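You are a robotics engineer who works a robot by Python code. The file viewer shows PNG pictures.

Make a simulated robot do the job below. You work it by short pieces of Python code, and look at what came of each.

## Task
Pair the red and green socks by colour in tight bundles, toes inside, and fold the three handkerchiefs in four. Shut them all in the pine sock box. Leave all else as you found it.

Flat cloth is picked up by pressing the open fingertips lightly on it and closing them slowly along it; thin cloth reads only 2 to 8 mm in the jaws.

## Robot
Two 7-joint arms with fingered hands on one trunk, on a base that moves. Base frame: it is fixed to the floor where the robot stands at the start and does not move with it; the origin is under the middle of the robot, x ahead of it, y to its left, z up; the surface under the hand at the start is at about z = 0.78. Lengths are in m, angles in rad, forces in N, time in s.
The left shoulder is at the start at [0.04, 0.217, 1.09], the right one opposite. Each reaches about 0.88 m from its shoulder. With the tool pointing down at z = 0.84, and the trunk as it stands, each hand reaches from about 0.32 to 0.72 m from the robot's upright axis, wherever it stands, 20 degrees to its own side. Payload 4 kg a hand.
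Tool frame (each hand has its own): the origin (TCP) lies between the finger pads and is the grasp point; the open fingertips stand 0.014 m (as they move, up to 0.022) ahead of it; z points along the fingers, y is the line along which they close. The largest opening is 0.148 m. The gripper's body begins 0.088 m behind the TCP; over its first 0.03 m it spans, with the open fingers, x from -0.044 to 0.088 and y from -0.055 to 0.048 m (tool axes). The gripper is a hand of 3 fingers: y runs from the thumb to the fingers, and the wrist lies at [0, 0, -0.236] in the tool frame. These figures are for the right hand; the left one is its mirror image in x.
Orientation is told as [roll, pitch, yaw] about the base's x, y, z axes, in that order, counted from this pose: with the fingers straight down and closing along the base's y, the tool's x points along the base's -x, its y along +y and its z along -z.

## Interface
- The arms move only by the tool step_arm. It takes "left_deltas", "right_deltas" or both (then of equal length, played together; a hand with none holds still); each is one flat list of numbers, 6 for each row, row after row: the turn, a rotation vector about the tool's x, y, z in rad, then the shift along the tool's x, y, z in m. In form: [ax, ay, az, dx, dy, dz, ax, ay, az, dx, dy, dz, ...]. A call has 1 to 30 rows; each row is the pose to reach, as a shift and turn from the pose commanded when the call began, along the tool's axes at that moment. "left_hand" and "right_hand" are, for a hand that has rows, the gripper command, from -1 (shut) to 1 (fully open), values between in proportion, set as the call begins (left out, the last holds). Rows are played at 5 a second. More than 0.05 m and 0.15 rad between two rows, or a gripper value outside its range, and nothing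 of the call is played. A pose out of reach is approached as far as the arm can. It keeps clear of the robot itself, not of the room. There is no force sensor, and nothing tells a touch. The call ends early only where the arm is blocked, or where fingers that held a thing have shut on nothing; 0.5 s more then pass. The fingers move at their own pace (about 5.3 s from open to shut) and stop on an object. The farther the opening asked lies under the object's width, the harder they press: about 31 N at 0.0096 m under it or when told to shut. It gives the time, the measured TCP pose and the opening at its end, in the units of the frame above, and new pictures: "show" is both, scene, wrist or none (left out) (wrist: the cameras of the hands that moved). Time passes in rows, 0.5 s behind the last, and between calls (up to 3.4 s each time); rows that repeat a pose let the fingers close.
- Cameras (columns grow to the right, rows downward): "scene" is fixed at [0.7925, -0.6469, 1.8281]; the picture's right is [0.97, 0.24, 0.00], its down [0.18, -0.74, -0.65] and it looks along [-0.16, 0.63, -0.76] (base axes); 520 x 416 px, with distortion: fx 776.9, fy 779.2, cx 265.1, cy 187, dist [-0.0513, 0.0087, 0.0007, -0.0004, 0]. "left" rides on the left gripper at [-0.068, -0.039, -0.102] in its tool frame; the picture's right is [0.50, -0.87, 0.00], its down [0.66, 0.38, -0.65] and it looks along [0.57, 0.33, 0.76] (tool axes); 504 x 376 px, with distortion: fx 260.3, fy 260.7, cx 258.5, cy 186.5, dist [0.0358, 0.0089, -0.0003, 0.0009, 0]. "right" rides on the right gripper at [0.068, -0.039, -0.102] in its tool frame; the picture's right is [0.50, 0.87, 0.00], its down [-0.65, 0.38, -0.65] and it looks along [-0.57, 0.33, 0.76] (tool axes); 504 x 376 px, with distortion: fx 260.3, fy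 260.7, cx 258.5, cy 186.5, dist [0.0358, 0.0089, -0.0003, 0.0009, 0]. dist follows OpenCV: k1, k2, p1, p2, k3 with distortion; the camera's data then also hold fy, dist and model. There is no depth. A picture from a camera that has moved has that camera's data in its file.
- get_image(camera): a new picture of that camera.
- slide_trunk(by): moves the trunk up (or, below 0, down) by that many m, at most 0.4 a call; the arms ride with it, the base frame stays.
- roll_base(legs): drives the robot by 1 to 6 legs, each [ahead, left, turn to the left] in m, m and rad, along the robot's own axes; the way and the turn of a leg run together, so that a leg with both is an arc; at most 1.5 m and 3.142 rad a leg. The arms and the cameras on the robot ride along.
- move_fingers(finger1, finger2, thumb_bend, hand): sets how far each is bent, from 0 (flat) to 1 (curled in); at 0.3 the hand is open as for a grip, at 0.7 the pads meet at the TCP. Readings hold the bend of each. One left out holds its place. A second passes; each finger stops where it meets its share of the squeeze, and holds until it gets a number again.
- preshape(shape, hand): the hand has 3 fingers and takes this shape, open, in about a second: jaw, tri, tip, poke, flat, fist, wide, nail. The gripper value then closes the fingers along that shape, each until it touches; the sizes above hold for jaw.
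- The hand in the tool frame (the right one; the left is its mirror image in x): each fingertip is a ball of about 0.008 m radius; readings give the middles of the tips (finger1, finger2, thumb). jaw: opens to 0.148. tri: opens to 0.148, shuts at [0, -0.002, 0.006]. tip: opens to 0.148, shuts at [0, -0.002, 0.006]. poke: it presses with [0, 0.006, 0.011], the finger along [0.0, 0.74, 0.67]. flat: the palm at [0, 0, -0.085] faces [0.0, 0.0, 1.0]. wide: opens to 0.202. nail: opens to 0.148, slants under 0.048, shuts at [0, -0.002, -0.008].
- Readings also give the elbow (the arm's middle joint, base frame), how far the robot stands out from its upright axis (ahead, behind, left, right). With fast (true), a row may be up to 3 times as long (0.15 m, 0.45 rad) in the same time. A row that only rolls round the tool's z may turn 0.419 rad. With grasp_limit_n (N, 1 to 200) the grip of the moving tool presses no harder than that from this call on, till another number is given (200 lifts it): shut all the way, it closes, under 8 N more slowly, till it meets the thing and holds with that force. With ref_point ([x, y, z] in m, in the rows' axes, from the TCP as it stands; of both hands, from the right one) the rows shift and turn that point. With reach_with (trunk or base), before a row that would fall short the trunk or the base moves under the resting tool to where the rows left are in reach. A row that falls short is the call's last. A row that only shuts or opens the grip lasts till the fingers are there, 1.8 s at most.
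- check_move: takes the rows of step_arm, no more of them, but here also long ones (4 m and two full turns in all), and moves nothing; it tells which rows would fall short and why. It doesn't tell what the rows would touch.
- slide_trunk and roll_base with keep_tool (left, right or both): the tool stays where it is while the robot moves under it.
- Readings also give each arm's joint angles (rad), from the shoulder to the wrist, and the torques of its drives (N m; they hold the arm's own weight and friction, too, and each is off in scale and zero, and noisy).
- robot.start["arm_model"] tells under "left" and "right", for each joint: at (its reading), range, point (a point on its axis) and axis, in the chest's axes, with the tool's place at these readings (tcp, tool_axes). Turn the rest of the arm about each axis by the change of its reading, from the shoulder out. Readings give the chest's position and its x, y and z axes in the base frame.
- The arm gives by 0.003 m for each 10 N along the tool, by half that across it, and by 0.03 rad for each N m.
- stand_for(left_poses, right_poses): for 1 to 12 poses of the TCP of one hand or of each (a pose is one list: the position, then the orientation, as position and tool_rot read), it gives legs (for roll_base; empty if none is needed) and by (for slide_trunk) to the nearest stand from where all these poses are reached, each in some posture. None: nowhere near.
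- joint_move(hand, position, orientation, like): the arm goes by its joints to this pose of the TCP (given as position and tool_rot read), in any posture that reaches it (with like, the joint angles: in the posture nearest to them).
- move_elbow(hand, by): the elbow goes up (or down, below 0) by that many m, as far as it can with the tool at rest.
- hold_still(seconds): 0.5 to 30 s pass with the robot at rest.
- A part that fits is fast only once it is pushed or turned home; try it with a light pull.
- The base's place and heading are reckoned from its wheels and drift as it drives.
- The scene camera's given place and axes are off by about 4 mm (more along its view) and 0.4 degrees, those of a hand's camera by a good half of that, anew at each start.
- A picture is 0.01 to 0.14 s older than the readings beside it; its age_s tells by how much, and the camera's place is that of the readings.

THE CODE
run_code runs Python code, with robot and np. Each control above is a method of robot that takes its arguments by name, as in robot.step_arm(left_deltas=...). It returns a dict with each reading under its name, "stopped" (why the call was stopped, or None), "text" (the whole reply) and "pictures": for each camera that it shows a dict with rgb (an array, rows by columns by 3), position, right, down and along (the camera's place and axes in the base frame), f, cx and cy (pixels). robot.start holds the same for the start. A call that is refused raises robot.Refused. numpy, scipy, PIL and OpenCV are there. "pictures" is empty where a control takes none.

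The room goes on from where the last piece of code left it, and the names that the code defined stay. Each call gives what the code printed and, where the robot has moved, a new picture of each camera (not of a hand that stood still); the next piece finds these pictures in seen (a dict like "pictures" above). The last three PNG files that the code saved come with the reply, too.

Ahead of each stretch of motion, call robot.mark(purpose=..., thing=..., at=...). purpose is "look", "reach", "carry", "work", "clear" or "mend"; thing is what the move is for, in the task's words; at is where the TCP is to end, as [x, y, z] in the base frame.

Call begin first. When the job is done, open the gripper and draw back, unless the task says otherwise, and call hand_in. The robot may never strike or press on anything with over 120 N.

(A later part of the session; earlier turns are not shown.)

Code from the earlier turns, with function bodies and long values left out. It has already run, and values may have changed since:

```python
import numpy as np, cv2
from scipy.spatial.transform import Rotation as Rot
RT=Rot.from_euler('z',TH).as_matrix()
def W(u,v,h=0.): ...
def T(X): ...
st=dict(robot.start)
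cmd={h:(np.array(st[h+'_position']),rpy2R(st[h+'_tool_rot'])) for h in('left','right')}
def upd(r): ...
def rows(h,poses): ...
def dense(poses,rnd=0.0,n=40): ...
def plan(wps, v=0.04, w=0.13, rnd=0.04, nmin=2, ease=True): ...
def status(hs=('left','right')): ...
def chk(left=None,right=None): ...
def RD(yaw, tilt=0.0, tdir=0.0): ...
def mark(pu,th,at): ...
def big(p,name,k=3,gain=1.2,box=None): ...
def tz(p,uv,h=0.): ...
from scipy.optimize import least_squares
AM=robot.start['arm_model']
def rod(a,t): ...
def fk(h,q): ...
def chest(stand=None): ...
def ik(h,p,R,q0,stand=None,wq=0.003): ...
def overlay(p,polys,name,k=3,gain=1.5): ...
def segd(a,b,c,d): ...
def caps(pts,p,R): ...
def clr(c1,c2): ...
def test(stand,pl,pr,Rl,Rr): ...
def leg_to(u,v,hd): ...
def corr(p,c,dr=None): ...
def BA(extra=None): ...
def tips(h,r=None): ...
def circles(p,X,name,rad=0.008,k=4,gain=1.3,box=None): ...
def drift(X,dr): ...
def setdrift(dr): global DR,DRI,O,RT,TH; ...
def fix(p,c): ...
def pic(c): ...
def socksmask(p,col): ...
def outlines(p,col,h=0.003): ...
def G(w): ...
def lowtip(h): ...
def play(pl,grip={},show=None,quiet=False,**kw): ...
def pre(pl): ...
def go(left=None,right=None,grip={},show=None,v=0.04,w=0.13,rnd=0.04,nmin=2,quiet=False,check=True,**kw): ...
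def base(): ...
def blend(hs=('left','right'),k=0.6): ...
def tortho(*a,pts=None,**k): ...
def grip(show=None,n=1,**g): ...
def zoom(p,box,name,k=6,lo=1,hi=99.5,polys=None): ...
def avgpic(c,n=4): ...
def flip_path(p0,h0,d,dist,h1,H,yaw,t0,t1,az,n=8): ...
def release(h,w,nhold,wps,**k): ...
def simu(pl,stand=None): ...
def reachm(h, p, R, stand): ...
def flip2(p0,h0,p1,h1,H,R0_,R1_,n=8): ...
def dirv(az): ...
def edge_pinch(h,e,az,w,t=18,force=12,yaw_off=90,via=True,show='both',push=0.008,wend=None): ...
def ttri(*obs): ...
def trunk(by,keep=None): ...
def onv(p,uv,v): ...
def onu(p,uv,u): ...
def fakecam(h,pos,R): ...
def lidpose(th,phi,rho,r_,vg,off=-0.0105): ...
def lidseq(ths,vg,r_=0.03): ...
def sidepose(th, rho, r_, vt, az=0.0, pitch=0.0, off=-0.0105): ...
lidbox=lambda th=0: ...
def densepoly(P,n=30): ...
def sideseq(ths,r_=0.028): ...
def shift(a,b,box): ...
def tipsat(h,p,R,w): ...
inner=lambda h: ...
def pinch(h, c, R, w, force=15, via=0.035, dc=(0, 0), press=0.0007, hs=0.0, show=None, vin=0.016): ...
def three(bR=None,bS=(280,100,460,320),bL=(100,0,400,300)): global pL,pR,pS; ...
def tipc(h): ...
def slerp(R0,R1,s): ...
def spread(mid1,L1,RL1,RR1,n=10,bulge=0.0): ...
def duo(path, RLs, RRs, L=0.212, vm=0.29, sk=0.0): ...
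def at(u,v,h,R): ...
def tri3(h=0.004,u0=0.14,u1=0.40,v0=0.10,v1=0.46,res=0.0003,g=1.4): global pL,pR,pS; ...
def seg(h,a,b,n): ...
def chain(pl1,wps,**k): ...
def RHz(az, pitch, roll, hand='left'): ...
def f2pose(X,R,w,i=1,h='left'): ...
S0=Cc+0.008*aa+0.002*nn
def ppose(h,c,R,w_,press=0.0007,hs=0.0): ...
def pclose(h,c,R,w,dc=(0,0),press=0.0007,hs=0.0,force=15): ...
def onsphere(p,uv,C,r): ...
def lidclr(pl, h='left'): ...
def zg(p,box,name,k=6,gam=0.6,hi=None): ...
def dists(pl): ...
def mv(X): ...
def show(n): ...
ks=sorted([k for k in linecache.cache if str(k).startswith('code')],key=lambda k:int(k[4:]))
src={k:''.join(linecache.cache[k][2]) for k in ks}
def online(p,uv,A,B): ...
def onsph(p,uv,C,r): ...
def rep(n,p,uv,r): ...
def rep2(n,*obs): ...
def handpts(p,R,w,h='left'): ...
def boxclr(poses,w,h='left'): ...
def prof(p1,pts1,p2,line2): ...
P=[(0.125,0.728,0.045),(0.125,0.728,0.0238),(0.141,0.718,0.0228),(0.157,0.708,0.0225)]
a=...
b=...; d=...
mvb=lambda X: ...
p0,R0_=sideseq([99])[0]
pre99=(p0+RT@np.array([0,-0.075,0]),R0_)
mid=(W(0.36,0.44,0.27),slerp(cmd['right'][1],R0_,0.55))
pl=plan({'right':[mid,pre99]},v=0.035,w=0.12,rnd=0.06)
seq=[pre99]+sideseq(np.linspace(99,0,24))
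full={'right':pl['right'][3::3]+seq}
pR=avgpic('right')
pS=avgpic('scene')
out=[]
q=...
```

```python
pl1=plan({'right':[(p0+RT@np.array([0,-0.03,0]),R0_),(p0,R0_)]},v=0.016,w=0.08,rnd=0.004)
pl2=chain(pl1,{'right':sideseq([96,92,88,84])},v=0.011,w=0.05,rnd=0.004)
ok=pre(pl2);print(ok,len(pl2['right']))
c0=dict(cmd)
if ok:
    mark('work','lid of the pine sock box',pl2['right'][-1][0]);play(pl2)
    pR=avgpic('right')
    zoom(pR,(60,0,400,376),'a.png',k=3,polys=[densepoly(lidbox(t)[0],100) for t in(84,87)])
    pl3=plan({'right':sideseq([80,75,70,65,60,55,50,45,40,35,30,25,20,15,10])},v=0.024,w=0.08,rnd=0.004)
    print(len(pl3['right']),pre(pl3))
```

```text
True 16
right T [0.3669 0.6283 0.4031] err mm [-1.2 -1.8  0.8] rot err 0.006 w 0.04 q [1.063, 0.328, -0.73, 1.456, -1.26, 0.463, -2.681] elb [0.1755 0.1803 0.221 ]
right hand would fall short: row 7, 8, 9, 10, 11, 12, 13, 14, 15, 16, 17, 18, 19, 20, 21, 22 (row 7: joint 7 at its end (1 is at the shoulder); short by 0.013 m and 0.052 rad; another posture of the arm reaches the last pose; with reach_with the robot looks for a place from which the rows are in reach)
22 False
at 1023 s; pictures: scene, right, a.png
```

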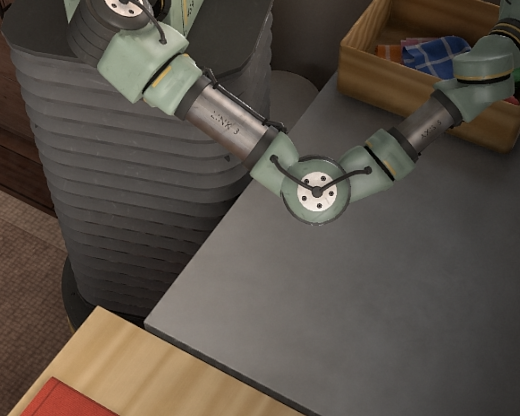

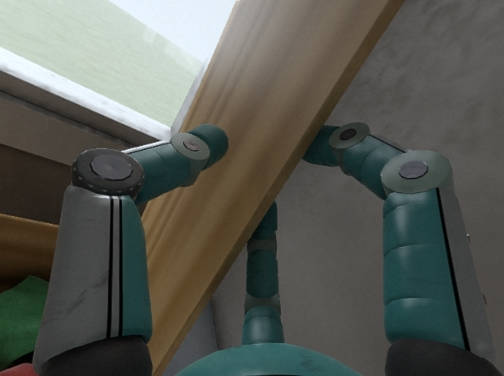

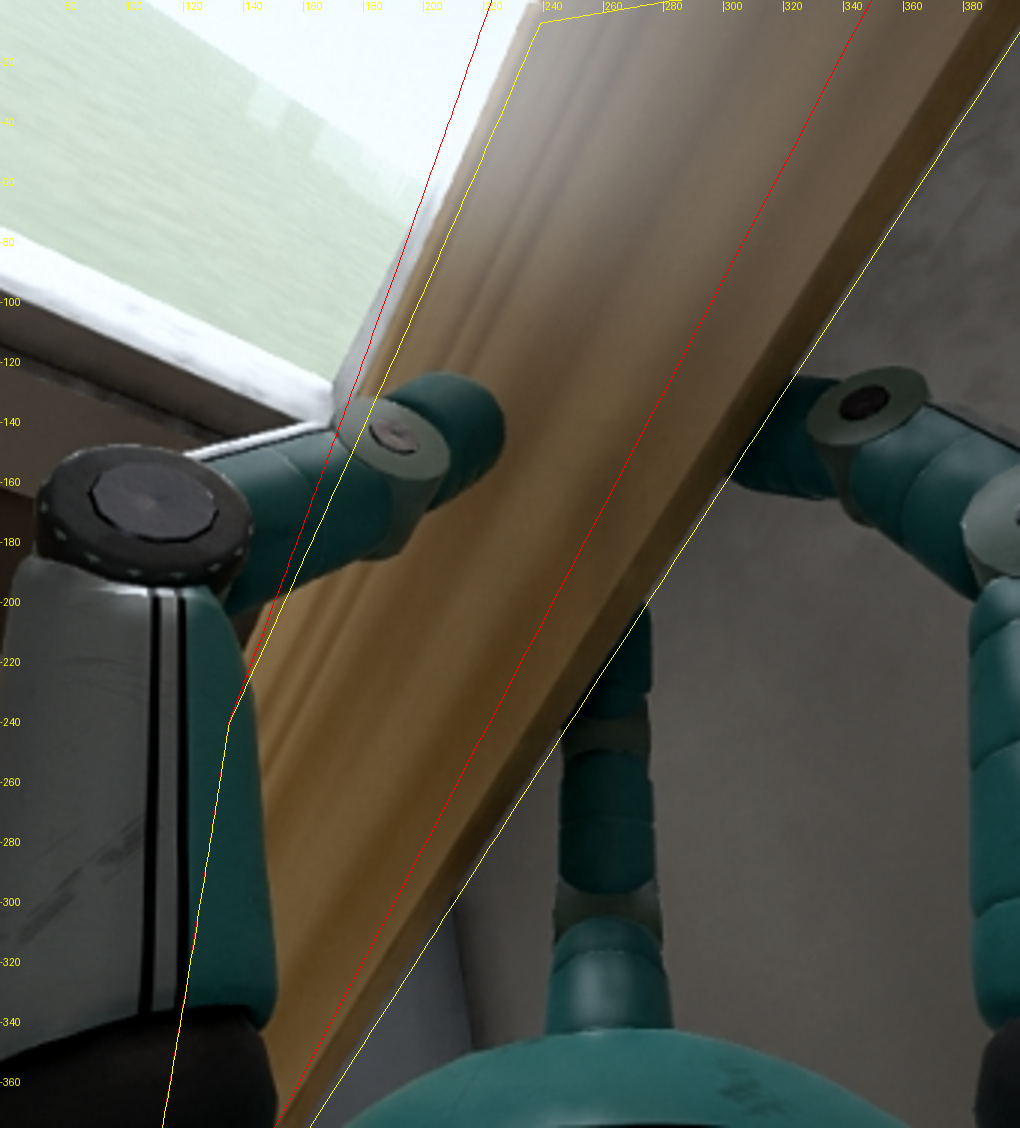

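```python
def ike(h,p,R,q0,eh):
    pc,Rc=chest();pl_=Rc.T@(p-pc);Rl=Rc.T@R
    lo,hi=np.array(AM[h]['range']).T;lo=lo+0.03;hi=hi-0.03
    def f(q):
        a,b,pts=fk(h,q);return np.r_[a-pl_,0.2*Rot.from_matrix(Rl.T@b).as_rotvec(),0.3*(T(Rc@pts[3]+pc)[2]-eh),0.0005*(q-q0)]
    s=least_squares(f,np.clip(q0,lo+1e-3,hi-1e-3),bounds=(lo,hi));return s.x,np.linalg.norm(s.fun[:7])
q=np.array(st['right_joint angles'])
for eh in np.arange(0.22,0.46,0.02):
    q,er=ike('right',*cmd['right'],q,eh)
    qq=q.copy();mx=0;m7=0
    for t in range(80,-1,-5):
        qq,e,pts=ik('right',*sideseq([t])[0],qq,None);mx=max(mx,e);m7=min(m7,qq[6])
    print(round(eh,2),round(er*1000,1),q.round(2),'arc err',round(mx*1000),'min q7',round(m7,2),qq.round(2))
```

```text
0.22 0.0 [ 1.07  0.31 -0.71  1.43 -1.29  0.48 -2.68] arc err 15 min q7 -2.96 [ 0.83  0.39 -1.33  2.29 -2.82  0.89 -2.96]
0.24 0.0 [ 1.13  0.36 -0.85  1.43 -1.02  0.37 -2.8 ] arc err 15 min q7 -2.96 [ 0.83  0.39 -1.33  2.29 -2.82  0.89 -2.96]
0.26 0.9 [ 1.19  0.41 -0.97  1.43 -0.74  0.3  -2.97] arc err 15 min q7 -2.96 [ 0.83  0.39 -1.33  2.29 -2.82  0.89 -2.96]
0.28 5.4 [ 1.21  0.42 -1.01  1.44 -0.69  0.27 -2.97] arc err 15 min q7 -2.96 [ 0.83  0.39 -1.33  2.29 -2.82  0.89 -2.96]
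0.3 10.0 [ 1.24  0.44 -1.05  1.45 -0.65  0.25 -2.97] arc err 15 min q7 -2.96 [ 0.83  0.39 -1.33  2.29 -2.82  0.89 -2.96]
0.32 14.7 [ 1.27  0.45 -1.09  1.46 -0.61  0.23 -2.97] arc err 15 min q7 -2.96 [ 0.83  0.39 -1.33  2.29 -2.82  0.89 -2.96]
0.34 19.3 [ 1.29  0.46 -1.12  1.46 -0.57  0.21 -2.97] arc err 15 min q7 -2.96 [ 0.83  0.39 -1.33  2.29 -2.82  0.89 -2.96]
0.36 23.9 [ 1.32  0.47 -1.16  1.47 -0.54  0.19 -2.97] arc err 15 min q7 -2.96 [ 0.83  0.39 -1.33  2.29 -2.82  0.89 -2.96]
0.38 28.6 [ 1.34  0.48 -1.19  1.48 -0.51  0.17 -2.97] arc err 15 min q7 -2.96 [ 0.83  0.39 -1.33  2.29 -2.82  0.89 -2.96]
0.4 33.2 [ 1.37  0.49 -1.22  1.48 -0.47  0.16 -2.97] arc err 15 min q7 -2.96 [ 0.83  0.39 -1.33  2.29 -2.82  0.89 -2.96]
0.42 37.9 [ 1.39  0.5  -1.26  1.49 -0.44  0.14 -2.97] arc err 15 min q7 -2.96 [ 0.83  0.39 -1.33  2.29 -2.82  0.89 -2.96]
0.44 42.6 [ 1.42  0.5  -1.29  1.5  -0.41  0.13 -2.97] arc err 15 min q7 -2.96 [ 0.83  0.39 -1.33  2.29 -2.82  0.89 -2.96]
at 1023 s; pictures: none, as the robot has not moved
```

```python
def sidepose2(th,daz,dp,roll,r_=0.028):
    rho=np.interp(th,[0,4,20,100],[0.3725,0.3725,0.335,0.27]);vt=np.interp(th,[0,4,20],[0.630,0.630,0.641])
    az=np.interp(th,[0,30,105],[8,15,15]);pi_=np.interp(th,[0,50,105],[20,5,-20])
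    k=np.interp(th,[10,35,65,84],[0,1,1,0])
    p,R=sidepose(th,rho,r_,vt,az+k*daz,pi_+k*dp)
    Th=p+R@np.array([0,-r_,0.006]);R2=R@Rot.from_euler('z',np.radians(roll*k)).as_matrix()
    return Th-R2@np.array([0,-r_,0.006]),R2
res=[]
for daz in(-15,0,15):
  for dp in(-15,0,15):
    for roll in(0,12):
        qq=np.array(st['right_joint angles']);mx=0;m7=0;eh=1
        for t in range(80,-1,-5):
            qq,e,pts=ik('right',*sidepose2(t,daz,dp,roll),qq,None);mx=max(mx,e);eh=min(eh,T(pts[3])[2])
            if t>=15:m7=min(m7,qq[6])
        seq=[sidepose2(t,daz,dp,roll) for t in np.linspace(81,0,28)]
        ok=robot.check_move(right_deltas=rows('right',seq))['text'].split('\n')[0][:70]
        print(daz,dp,roll,'err',round(mx*1000),'q7',round(m7,2),'elbow',round(eh,2),ok)
```

```text
-15 -15 0 err 0 q7 -2.47 elbow 0.14 every row is in reach
-15 -15 12 err 0 q7 -2.44 elbow 0.14 every row is in reach
-15 0 0 err 0 q7 -2.66 elbow 0.14 every row is in reach
-15 0 12 err 0 q7 -2.62 elbow 0.14 every row is in reach
-15 15 0 err 0 q7 -2.95 elbow 0.14 every row is in reach
-15 15 12 err 0 q7 -2.8 elbow 0.14 every row is in reach
0 -15 0 err 0 q7 -2.62 elbow 0.14 every row is in reach
0 -15 12 err 3 q7 -2.96 elbow 0.14 every row is in reach
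0 0 0 err 15 q7 -2.96 elbow 0.14 right hand would fall short: row 8, 9, 10, 11, 12, 13, 14, 15, 16, 17,
0 0 12 err 7 q7 -2.96 elbow 0.14 right hand would fall short: row 12, 13, 14, 15, 16, 17, 18, 19, 20, 2
0 15 0 err 36 q7 -2.96 elbow 0.14 right hand would fall short: row 3, 4, 5, 6, 7, 8, 9, 10, 11, 12, 13, 
0 15 12 err 21 q7 -2.96 elbow 0.14 right hand would fall short: row 4, 5, 6, 7, 8, 9, 10, 11, 12, 13, 14,
15 -15 0 err 50 q7 -2.96 elbow 0.11 right hand would fall short: row 6, 7, 8, 9, 10, 11, 12, 13, 14, 15, 1
15 -15 12 err 48 q7 -2.96 elbow 0.1 right hand would fall short: row 6, 7, 8, 9, 10, 11, 12, 13, 14, 15, 1
15 0 0 err 61 q7 -2.96 elbow 0.14 right hand would fall short: row 3, 4, 5, 6, 7, 8, 9, 10, 11, 12, 13, 
15 0 12 err 54 q7 -2.96 elbow 0.14 right hand would fall short: row 4, 5, 6, 7, 8, 9, 10, 11, 12, 13, 14,
15 15 0 err 77 q7 -2.96 elbow 0.14 right hand would fall short: row 2, 3, 4, 5, 6, 7, 8, 9, 10, 11, 12, 1
15 15 12 err 64 q7 -2.96 elbow 0.14 right hand would fall short: row 3, 4, 5, 6, 7, 8, 9, 10, 11, 12, 13,
at 1023 s; pictures: scene
```

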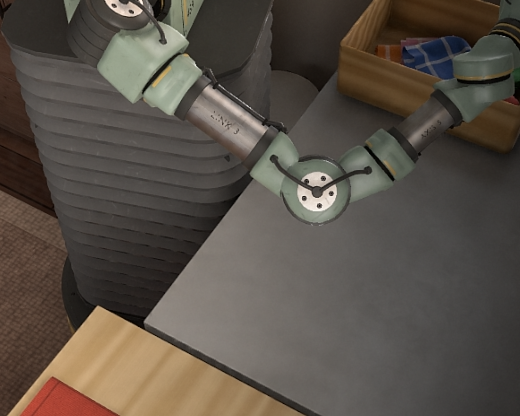

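```python
pl3=plan({'right':[sidepose2(t,-15,-3,0) for t in[80,75,70,65,60,55,50,45,40,35,30,25,20,15,12,9]]},v=0.022,w=0.08,rnd=0.004)
ok=pre(pl3);print(len(pl3['right']),ok);simu(pl3)
if ok:
    mark('work','lid of the pine sock box',pl3['right'][-1][0]);play(pl3)
    pR=avgpic('right');pS=avgpic('scene');pL=avgpic('left')
    wall=densepoly([W(0.019,0.615,0),W(0.019,0.615,0.12),W(0.019,0.883,0.12)],60);rim=densepoly([W(0.019,0.615,0.12),W(0.378,0.615,0.12)],60)
    zoom(pR,(60,0,460,376),'a.png',k=3,polys=[densepoly(lidbox(9)[0],100),densepoly(lidbox(11.5)[0],100),wall,rim])
    zoom(pS,(280,0,520,170),'b.png',k=5,polys=[densepoly(lidbox(9)[0],100),densepoly(lidbox(11.5)[0],100),wall,rim])
    print(T(tips('right')))
```

```text
23 True
[(0, 0, 303), (0, 0, 303), (0, 0, 303), (0, 0, 303), (0, 0, 303), (0, 0, 303), (0, 0, 303), (0, 0, 303), (0, 0, 299), (0, 0, 287), (0, 0, 274), (0, 0, 263), (0, 0, 252), (0, 0, 242), (0, 0, 234), (0, 0, 227), (0, 0, 220), (0, 0, 215), (0, 0, 211), (0, 0, 208), (0, 0, 206), (0, 0, 206), (0, 0, 206)]
{'left': array([ 1.7878,  1.3876, -1.4414,  2.3236, -2.1301,  2.2541, -1.3351]), 'right': array([ 1.1293,  0.4557, -1.4828,  2.263 , -2.6786,  0.5831, -2.5451])}
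right T [0.0268 0.6342 0.1979] err mm [-0.7 -1.6  1.6] rot err 0.004 w 0.0405 q [1.147, 0.464, -1.52, 2.278, -2.742, 0.564, -2.478] elb [0.1792 0.1419 0.235 ]
[[0.004  0.6395 0.2133]
 [0.0511 0.6465 0.2067]
 [0.0232 0.6319 0.1705]]
at 1028 s; pictures: scene, right, a.png, b.png
```

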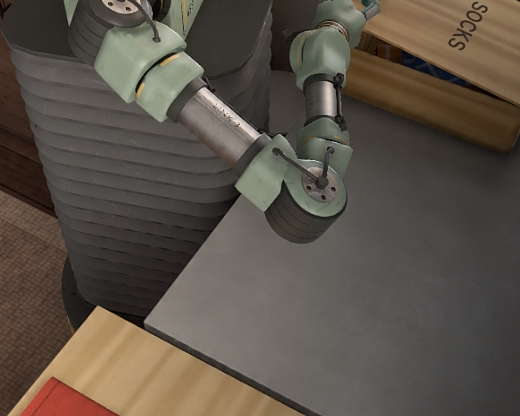

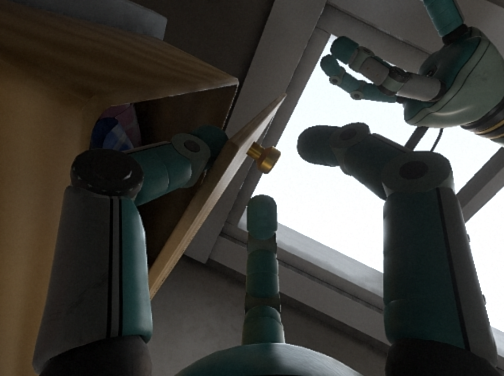

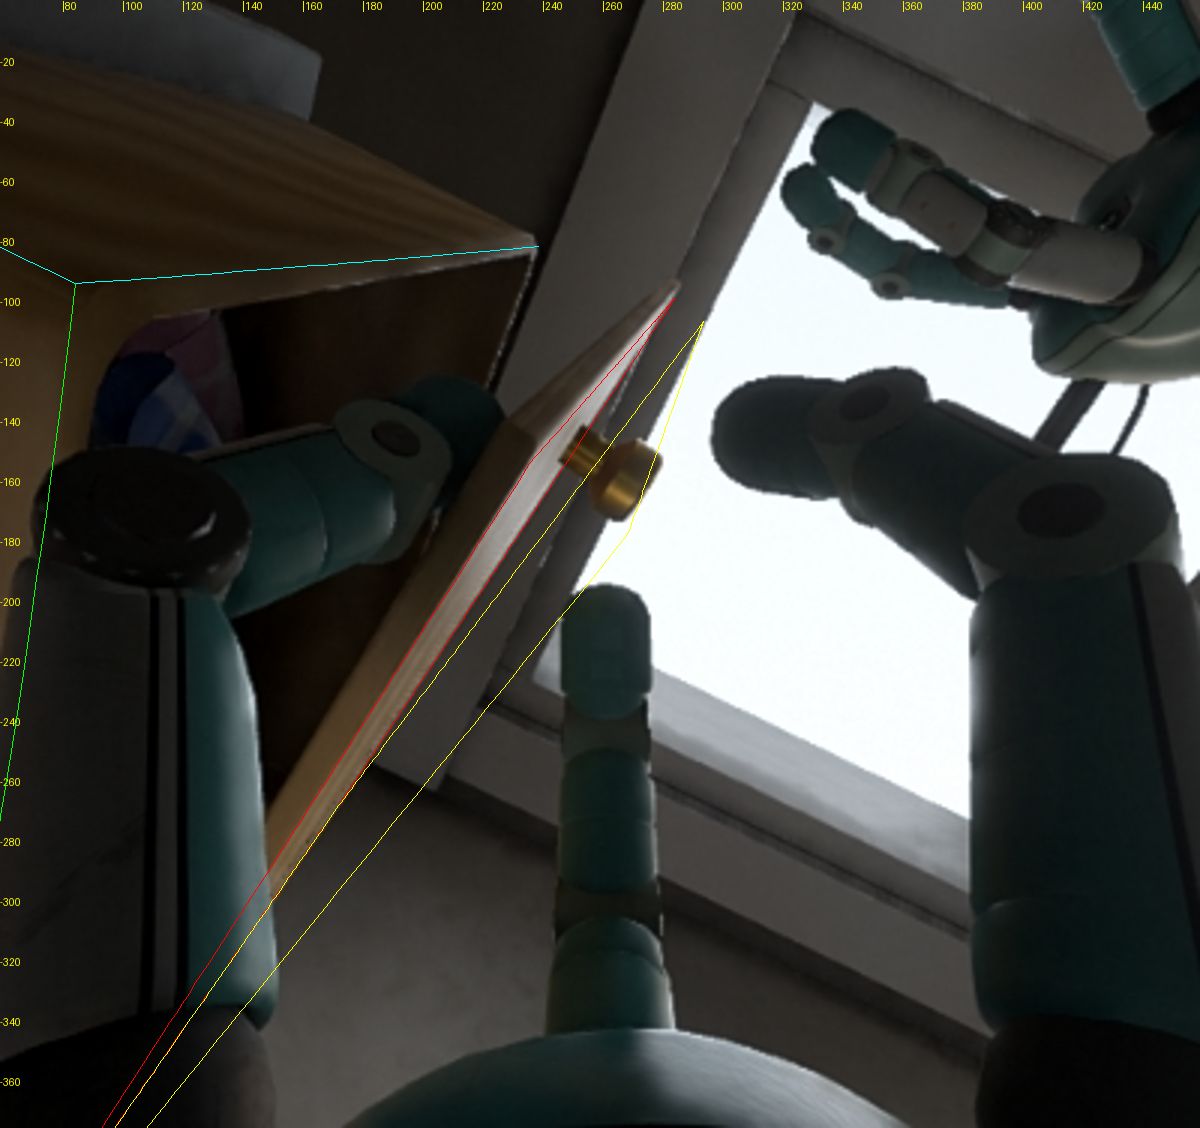

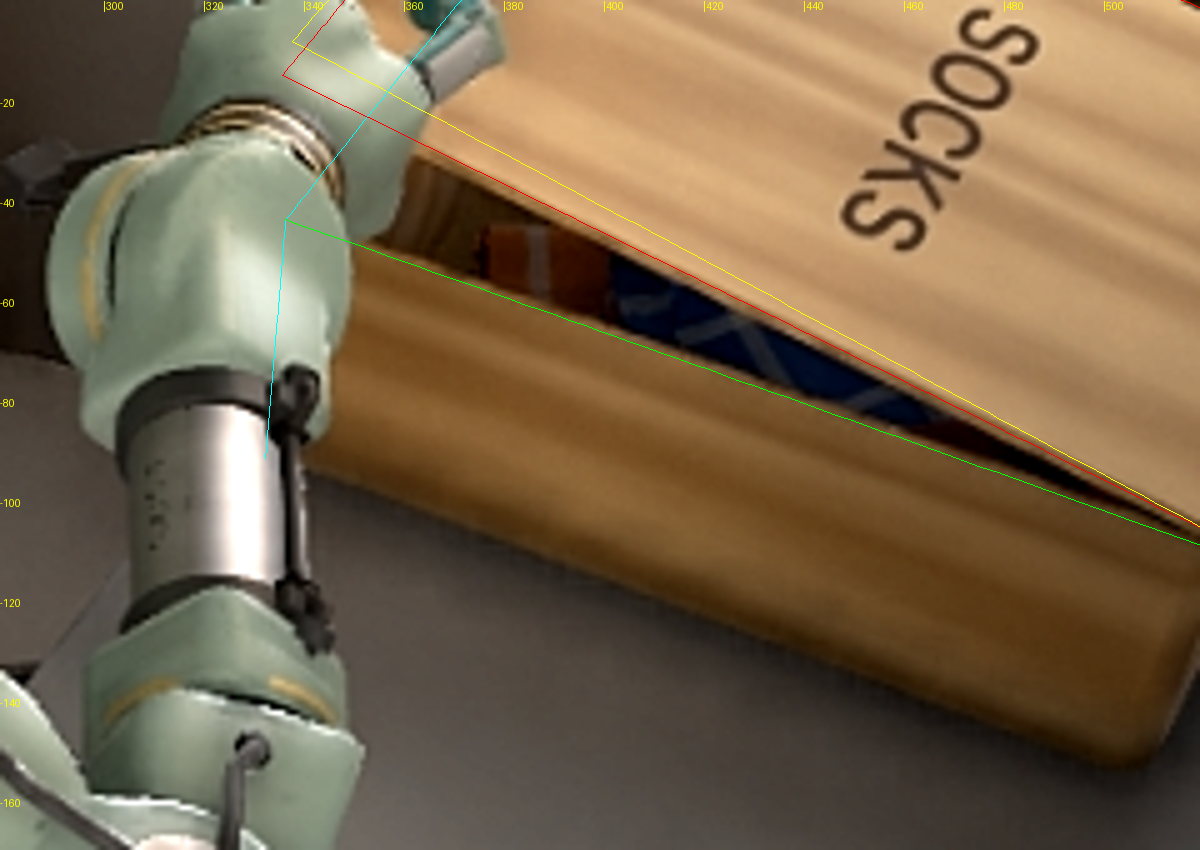

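```python
wps=sideseq([6,4,2,0])+[sidepose(0,0.373,0.028,0.629,8,20,off=-0.014)]
pl1=plan({'right':wps},v=0.009,w=0.06,rnd=0.002)
pl=chain(pl1,{'right':[sidepose(0,0.373,0.028,0.60,8,20,off=-0.014),sidepose(0,0.371,0.028,0.575,8,20,off=-0.012)]},v=0.016,w=0.08,rnd=0.004)
ok=pre(pl);print(ok,len(pl['right']));simu(pl)
if ok:
    mark('work','lid of the pine sock box',wps[-1][0]);play(pl)
    pR=avgpic('right');pS=avgpic('scene')
    zg(pR,(60,0,400,376),'a.png',3,0.6,200)
    zoom(pR,(120,60,340,300),'c.png',k=4,polys=[densepoly(lidbox(0)[0],100)])
    zoom(pS,(280,0,520,170),'b.png',k=5,polys=[densepoly(lidbox(0)[0],100)])
```

```text
True 16
[(0, 0, 206), (0, 0, 207), (0, 0, 207), (0, 0, 208), (0, 0, 209), (0, 0, 211), (0, 0, 213), (0, 0, 215), (0, 0, 217), (0, 0, 219), (0, 0, 223), (0, 0, 231), (0, 0, 242), (0, 0, 253), (0, 0, 259), (0, 0, 260)]
{'left': array([ 1.7861,  1.3861, -1.4411,  2.3226, -2.1307,  2.2536, -1.3344]), 'right': array([ 0.7959,  0.5576, -1.3316,  2.4119, -2.7913,  0.8262, -2.9612])}
right T [0.0089 0.5773 0.1392] err mm [-0.9 -1.4  0.8] rot err 0.004 w 0.0405 q [0.852, 0.576, -1.424, 2.421, -2.882, 0.78, -2.836] elb [0.1284 0.0868 0.164 ]
at 1032 s; pictures: scene, right, a.png, c.png, b.png
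```

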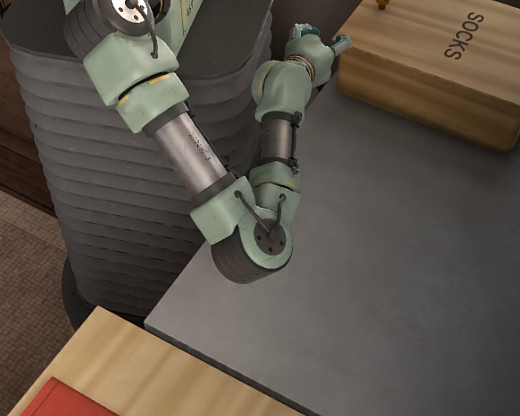

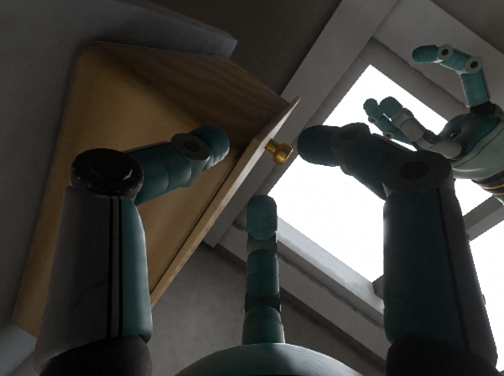

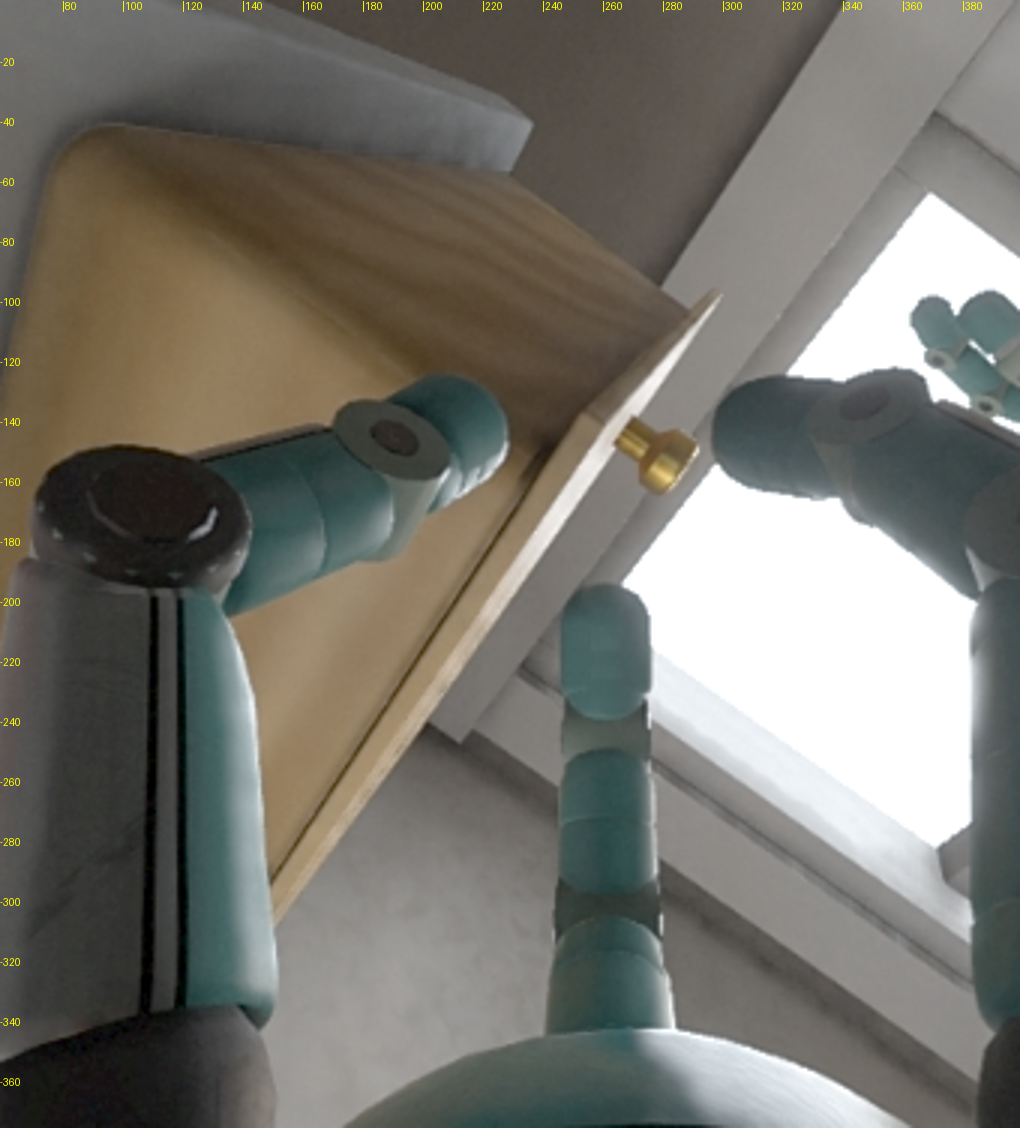

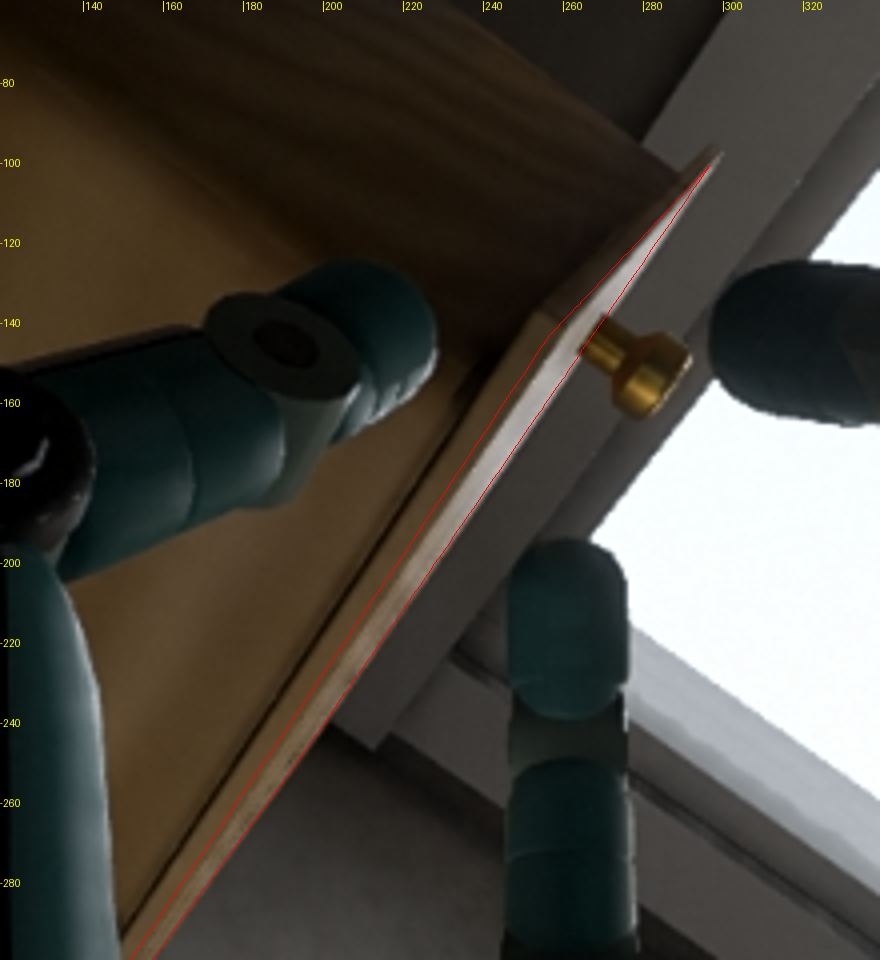

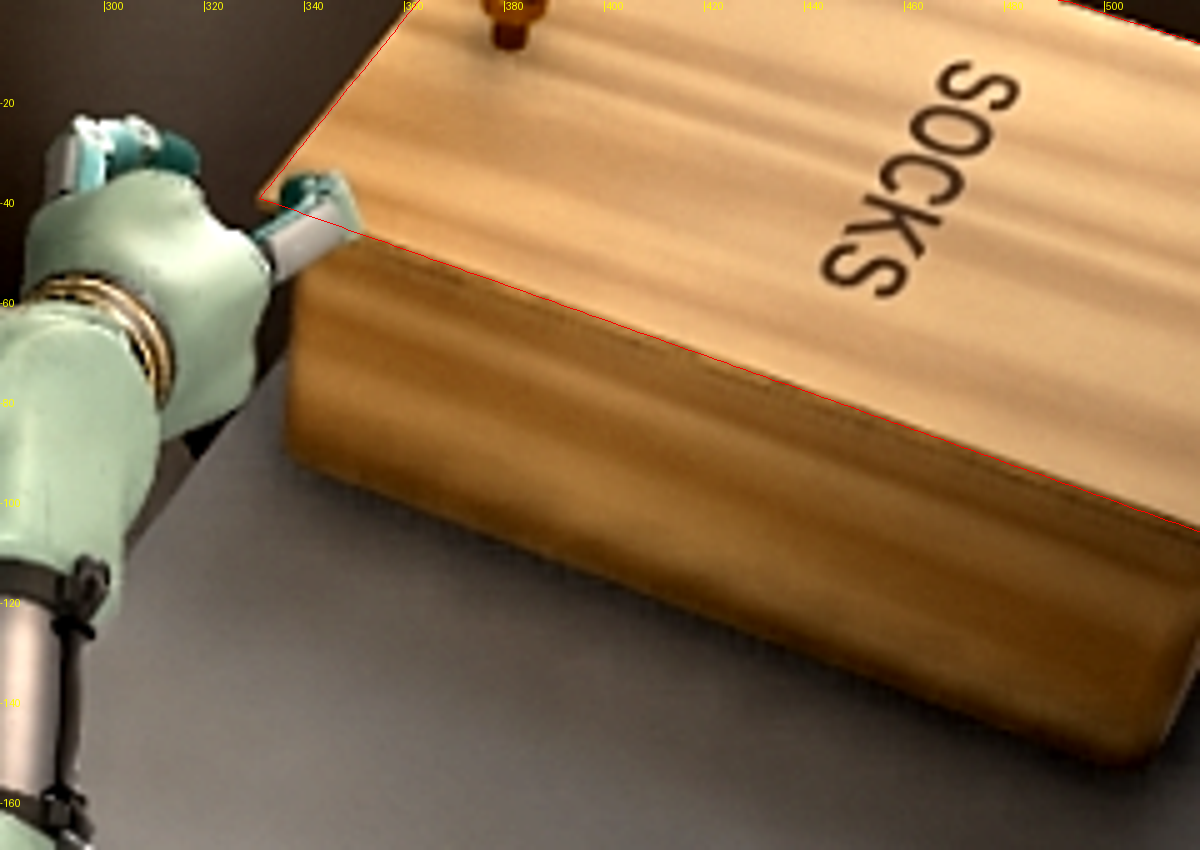

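```python
import inspect
status()
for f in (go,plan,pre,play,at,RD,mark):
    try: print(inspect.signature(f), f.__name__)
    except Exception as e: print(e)
print(cmd)
print(RT)
```

```text
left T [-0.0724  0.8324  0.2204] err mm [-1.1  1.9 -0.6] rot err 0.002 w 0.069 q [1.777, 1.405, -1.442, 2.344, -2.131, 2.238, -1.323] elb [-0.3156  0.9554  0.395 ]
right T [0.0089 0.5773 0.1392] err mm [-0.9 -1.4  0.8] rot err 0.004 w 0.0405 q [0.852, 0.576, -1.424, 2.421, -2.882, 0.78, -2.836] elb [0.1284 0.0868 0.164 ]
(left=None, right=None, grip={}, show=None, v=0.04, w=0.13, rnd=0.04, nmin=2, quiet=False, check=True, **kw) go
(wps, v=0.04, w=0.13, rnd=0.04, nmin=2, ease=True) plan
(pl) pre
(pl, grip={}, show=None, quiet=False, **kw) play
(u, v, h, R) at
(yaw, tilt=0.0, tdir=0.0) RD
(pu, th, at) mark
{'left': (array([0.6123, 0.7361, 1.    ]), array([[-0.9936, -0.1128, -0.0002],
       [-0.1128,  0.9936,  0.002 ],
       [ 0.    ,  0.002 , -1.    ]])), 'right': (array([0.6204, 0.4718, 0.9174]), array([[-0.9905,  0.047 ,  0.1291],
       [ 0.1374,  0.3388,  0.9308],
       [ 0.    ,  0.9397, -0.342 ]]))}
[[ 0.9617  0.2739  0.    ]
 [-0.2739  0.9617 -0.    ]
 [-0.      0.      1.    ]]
at 1032 s; pictures: none, as the robot has not moved
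```

```python
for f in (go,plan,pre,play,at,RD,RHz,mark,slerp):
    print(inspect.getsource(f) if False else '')
Rr=cmd['right'][1]; Rl=cmd['left'][1]
print(RT@Rr)
from scipy.spatial.transform import Rotation as Ro
def rotT(axis,deg):
    a=RT.T@np.array(axis,float)
    return Ro.from_rotvec(a*np.radians(deg)).as_matrix()
R1=rotT([1,0,0],-25)@Rr
print(RT@R1)
wr=[at(0.03,0.52,0.17,rotT([1,0,0],-8)@Rr), at(0.06,0.46,0.22,R1)]
wl=[at(-0.075,0.80,0.26,Rl)]
try:
    pl=plan({'right':wr,'left':wl})
    print(pre(pl))
except Exception as e:
    import traceback; traceback.print_exc()
```

```text
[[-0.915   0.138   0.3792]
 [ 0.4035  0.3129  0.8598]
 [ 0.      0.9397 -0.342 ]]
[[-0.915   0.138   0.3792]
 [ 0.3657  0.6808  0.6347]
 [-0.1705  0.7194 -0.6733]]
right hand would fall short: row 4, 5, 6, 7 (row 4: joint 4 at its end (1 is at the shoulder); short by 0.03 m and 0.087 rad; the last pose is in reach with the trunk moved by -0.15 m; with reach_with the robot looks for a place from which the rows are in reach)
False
at 1032 s; pictures: scene
```

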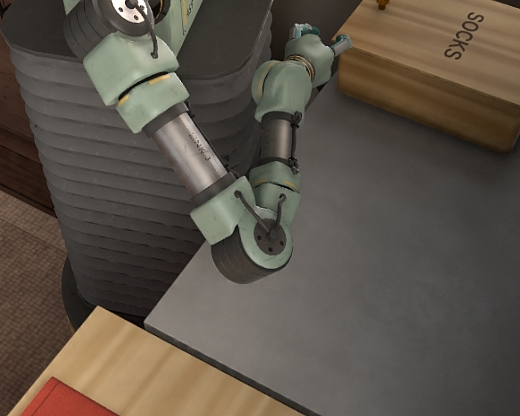

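```python
def rz(d): return rotT([0,0,1],d)
for name,wr in {
 'a':[at(0.05,0.53,0.15,rotT([1,0,0],-8)@Rr), at(0.15,0.46,0.17,rz(-20)@rotT([1,0,0],-20)@Rr)],
 'b':[at(0.05,0.53,0.15,rz(-5)@rotT([1,0,0],-5)@Rr), at(0.18,0.44,0.19,rz(-30)@rotT([1,0,0],-20)@Rr)],
 'c':[at(0.06,0.53,0.15,rz(-8)@Rr), at(0.20,0.44,0.20,rz(-35)@rotT([1,0,0],-10)@Rr)],
}.items():
    pl=plan({'right':wr,'left':wl})
    print(name,pre(pl))
```

```text
a True
right hand would fall short: row 5, 6, 7, 8 (row 5: joint 4 at its end (1 is at the shoulder); short by 0.037 m and 0.122 rad; the last pose is in reach with the trunk moved by 0.05 m; with reach_with the robot looks for a place from which the rows are in reach)
b False
c True
at 1032 s; pictures: scene
```

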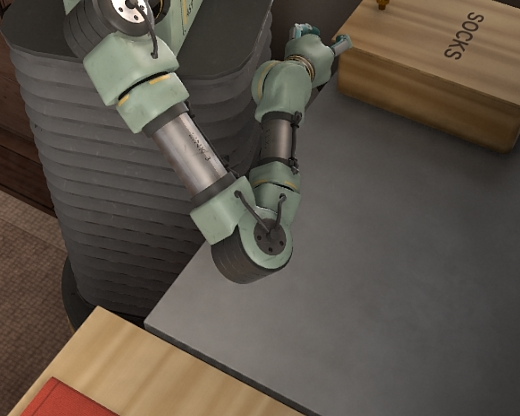

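```python
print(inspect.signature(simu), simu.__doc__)
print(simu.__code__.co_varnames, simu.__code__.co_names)
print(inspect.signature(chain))
wa=[at(0.05,0.53,0.15,rotT([1,0,0],-8)@Rr), at(0.15,0.46,0.17,rz(-20)@rotT([1,0,0],-20)@Rr)]
wc=[at(0.06,0.53,0.15,rz(-8)@Rr), at(0.20,0.44,0.20,rz(-35)@rotT([1,0,0],-10)@Rr)]
for w_ in (wa,wc):
    for p,R in w_:
        print('tcp',T(p).round(3),'wrist',T(p+R@np.array([0,0,-0.236])).round(3), 'z',(RT@R[:,2]).round(2))
print(T(cmd['right'][0]+Rr@np.array([0,0,-0.236])))
```

```text
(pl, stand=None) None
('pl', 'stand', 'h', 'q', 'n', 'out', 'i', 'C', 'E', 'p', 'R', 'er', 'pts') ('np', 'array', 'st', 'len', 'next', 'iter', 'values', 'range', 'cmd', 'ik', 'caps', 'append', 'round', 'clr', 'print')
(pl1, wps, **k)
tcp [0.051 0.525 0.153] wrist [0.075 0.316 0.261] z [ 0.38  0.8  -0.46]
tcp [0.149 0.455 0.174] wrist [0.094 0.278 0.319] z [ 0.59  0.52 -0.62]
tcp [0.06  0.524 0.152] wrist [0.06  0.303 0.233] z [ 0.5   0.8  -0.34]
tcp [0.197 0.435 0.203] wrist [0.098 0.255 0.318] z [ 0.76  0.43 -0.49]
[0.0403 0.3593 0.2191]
at 1032 s; pictures: none, as the robot has not moved
```

```python
pl=plan({'right':wa,'left':wl})
try:
    o=simu(pl)
    print(o)
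except Exception as e:
    import traceback; traceback.print_exc()
```

```text
[(0, 0, 267), (0, 0, 282), (0, 0, 303), (0, 6, 303), (0, 10, 303), (0, 10, 303), (0, 10, 303)]
{'left': array([ 1.89  ,  1.3012, -1.372 ,  2.3485, -2.053 ,  2.382 , -1.2707]), 'right': array([ 1.2102,  0.9152, -1.3559,  2.4733, -2.5672,  1.0714, -2.9185])}
None
at 1032 s; pictures: none, as the robot has not moved
```

```python
mark('clear','lid of the pine sock box',list(wa[-1][0]))
wl0=[(cmd['left'][0].copy(),cmd['left'][1].copy())]
r=go(right=wa,left=wl0,grip={'right':1,'left':1})
status()
```

```text
left T [-0.0715  0.8305  0.2204] err mm [-0.8 -0.1 -0.6] rot err 0.002 w 0.147 q [1.775, 1.401, -1.44, 2.346, -2.128, 2.234, -1.316] elb [-0.3143  0.9547  0.396 ]
right T [0.1477 0.4539 0.1743] err mm [-1.3 -1.3  0.6] rot err 0.002 w 0.1477 q [1.232, 0.92, -1.419, 2.543, -2.707, 1.115, -2.819] elb [ 0.1459 -0.0111  0.296 ]
left T [-0.0715  0.8305  0.2204] err mm [-0.8 -0.1 -0.6] rot err 0.002 w 0.147 q [1.775, 1.401, -1.44, 2.346, -2.128, 2.234, -1.316] elb [-0.3143  0.9547  0.396 ]
right T [0.1477 0.4539 0.1743] err mm [-1.3 -1.3  0.6] rot err 0.002 w 0.1477 q [1.232, 0.92, -1.419, 2.543, -2.707, 1.115, -2.819] elb [ 0.1459 -0.0111  0.296 ]
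at 1035 s; pictures: scene, right, left
```

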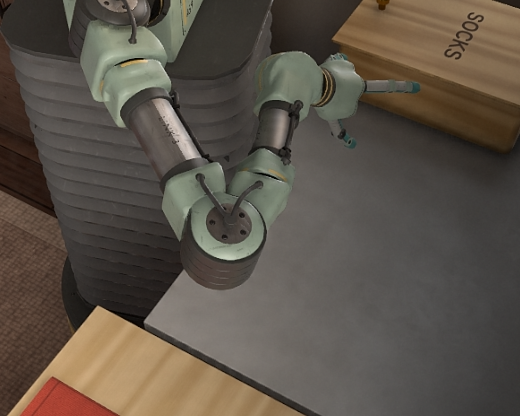

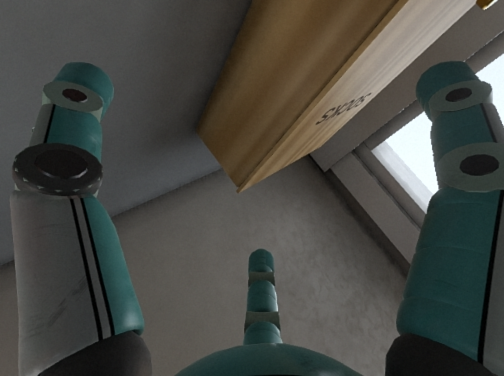

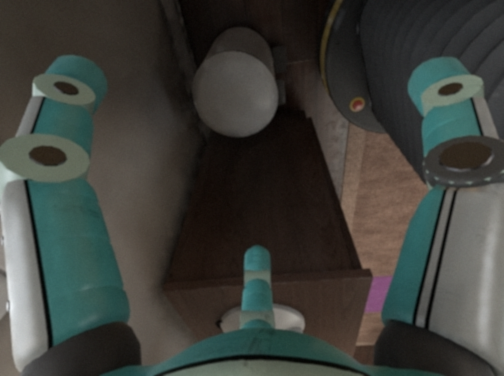

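```python
from PIL import Image
a=S0['rgb'] if isinstance(S0,dict) and 'rgb' in S0 else S0['scene']['rgb']
b=avgpic('scene'); b=b['rgb'] if isinstance(b,dict) else b
im=np.hstack([np.asarray(a,np.uint8),np.asarray(b,np.uint8)])
Image.fromarray(im).resize((im.shape[1]*3//2,im.shape[0]*3//2),Image.LANCZOS).save('cmp.png')
L=avgpic('left'); Lr=np.asarray(L['rgb'],np.uint8)
Image.fromarray(Lr[180:376,280:480]).resize((800,784),Image.LANCZOS).save('lz.png')
Rr_=avgpic('right'); Image.fromarray(np.asarray(Rr_['rgb'],np.uint8)[0:220,170:504]).resize((1002,660),Image.LANCZOS).save('rz.png')
d=np.array(L['along'])+np.array(L['right'])*(380-L['cx'])/L['f']+np.array(L['down'])*(295-L['cy'])/L['f']
P=np.array(L['position']); t=-P[2]/d[2]; print('floor pt',P+t*d, T(P+t*d))
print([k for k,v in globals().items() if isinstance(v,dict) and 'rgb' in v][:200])
```

```text
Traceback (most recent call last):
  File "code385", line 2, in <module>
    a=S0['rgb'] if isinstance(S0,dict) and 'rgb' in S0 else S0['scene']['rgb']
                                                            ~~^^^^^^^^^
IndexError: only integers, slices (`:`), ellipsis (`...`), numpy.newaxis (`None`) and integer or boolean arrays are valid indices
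at 1035 s; pictures: none, as the robot has not moved
```

```python
from PIL import Image
print(robot.start['pictures'].keys())
a=robot.start['pictures']['scene']['rgb']
b=avgpic('scene'); b=b['rgb'] if isinstance(b,dict) else b
im=np.hstack([np.asarray(a,np.uint8),np.asarray(b,np.uint8)])
Image.fromarray(im).resize((im.shape[1]*3//2,im.shape[0]*3//2),Image.LANCZOS).save('cmp.png')
L=avgpic('left'); Lr=np.asarray(L['rgb'],np.uint8)
Image.fromarray(Lr[180:376,280:480]).resize((800,784),Image.LANCZOS).save('lz.png')
Rr_=avgpic('right'); Image.fromarray(np.asarray(Rr_['rgb'],np.uint8)[0:220,170:504]).resize((1002,660),Image.LANCZOS).save('rz.png')
d=np.array(L['along'])+np.array(L['right'])*(380-L['cx'])/L['f']+np.array(L['down'])*(295-L['cy'])/L['f']
P=np.array(L['position']); t=-P[2]/d[2]; print('floor pt',P+t*d, T(P+t*d))
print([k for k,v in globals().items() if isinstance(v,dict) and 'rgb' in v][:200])
```

```text
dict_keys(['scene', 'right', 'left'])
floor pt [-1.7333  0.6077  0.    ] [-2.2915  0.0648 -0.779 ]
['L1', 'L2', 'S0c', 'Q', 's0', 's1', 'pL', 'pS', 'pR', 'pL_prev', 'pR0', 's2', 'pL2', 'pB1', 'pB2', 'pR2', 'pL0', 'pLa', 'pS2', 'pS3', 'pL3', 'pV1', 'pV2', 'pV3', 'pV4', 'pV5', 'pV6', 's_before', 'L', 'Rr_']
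at 1035 s; pictures: cmp.png, lz.png, rz.png
```

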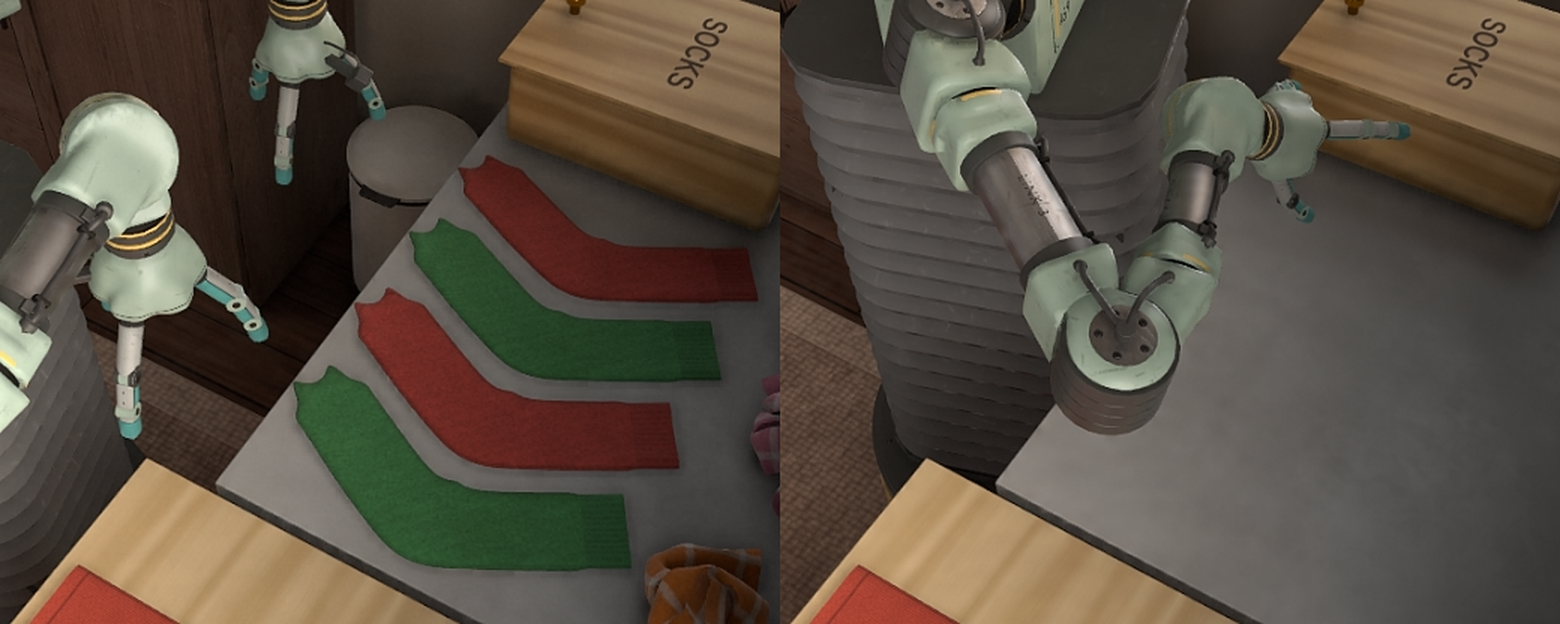

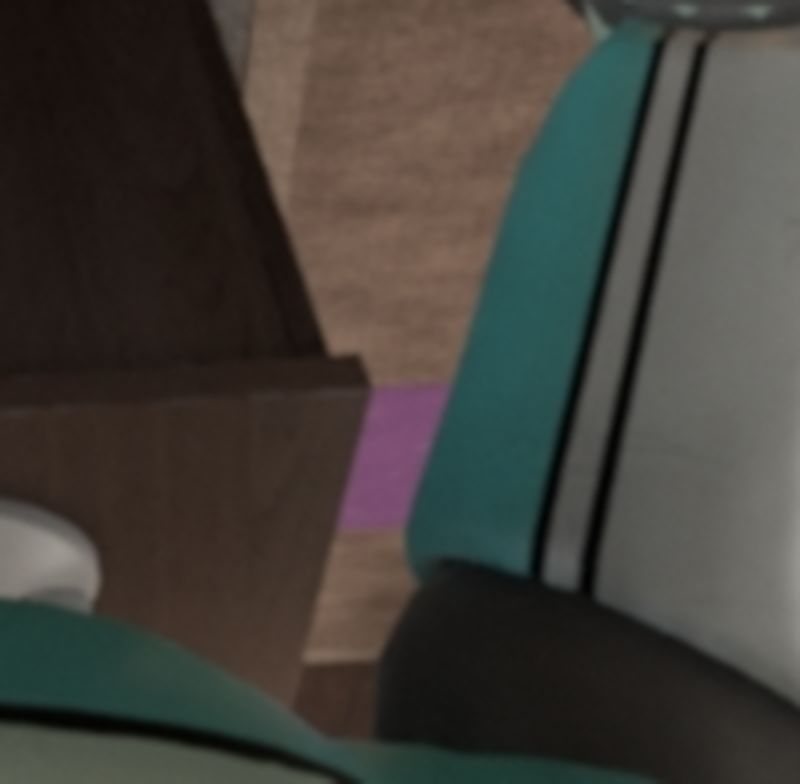

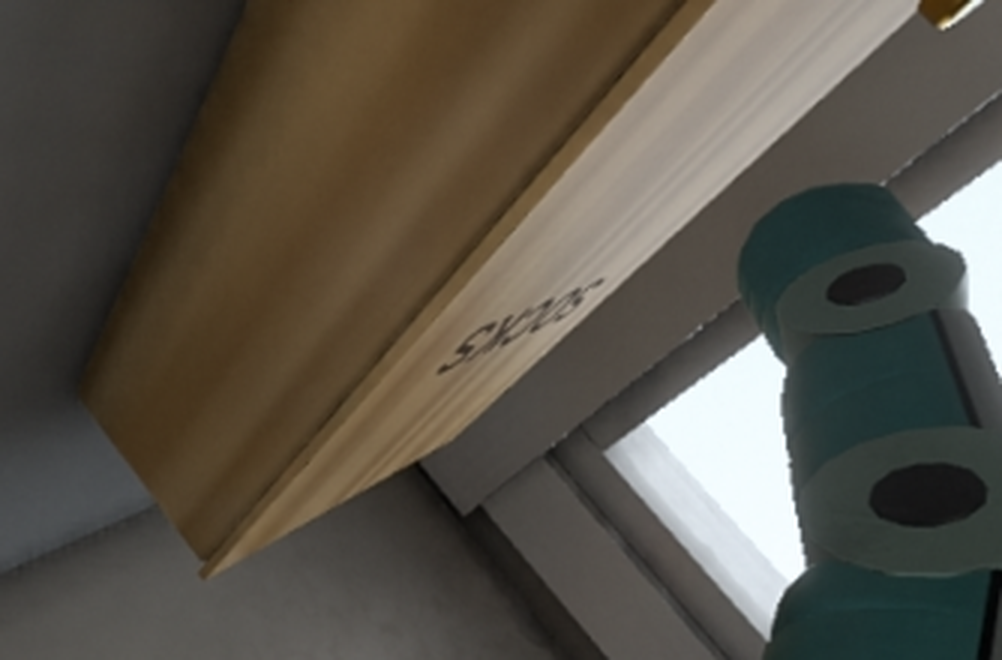

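Request:
hand_in()

```text
Handed in.
```

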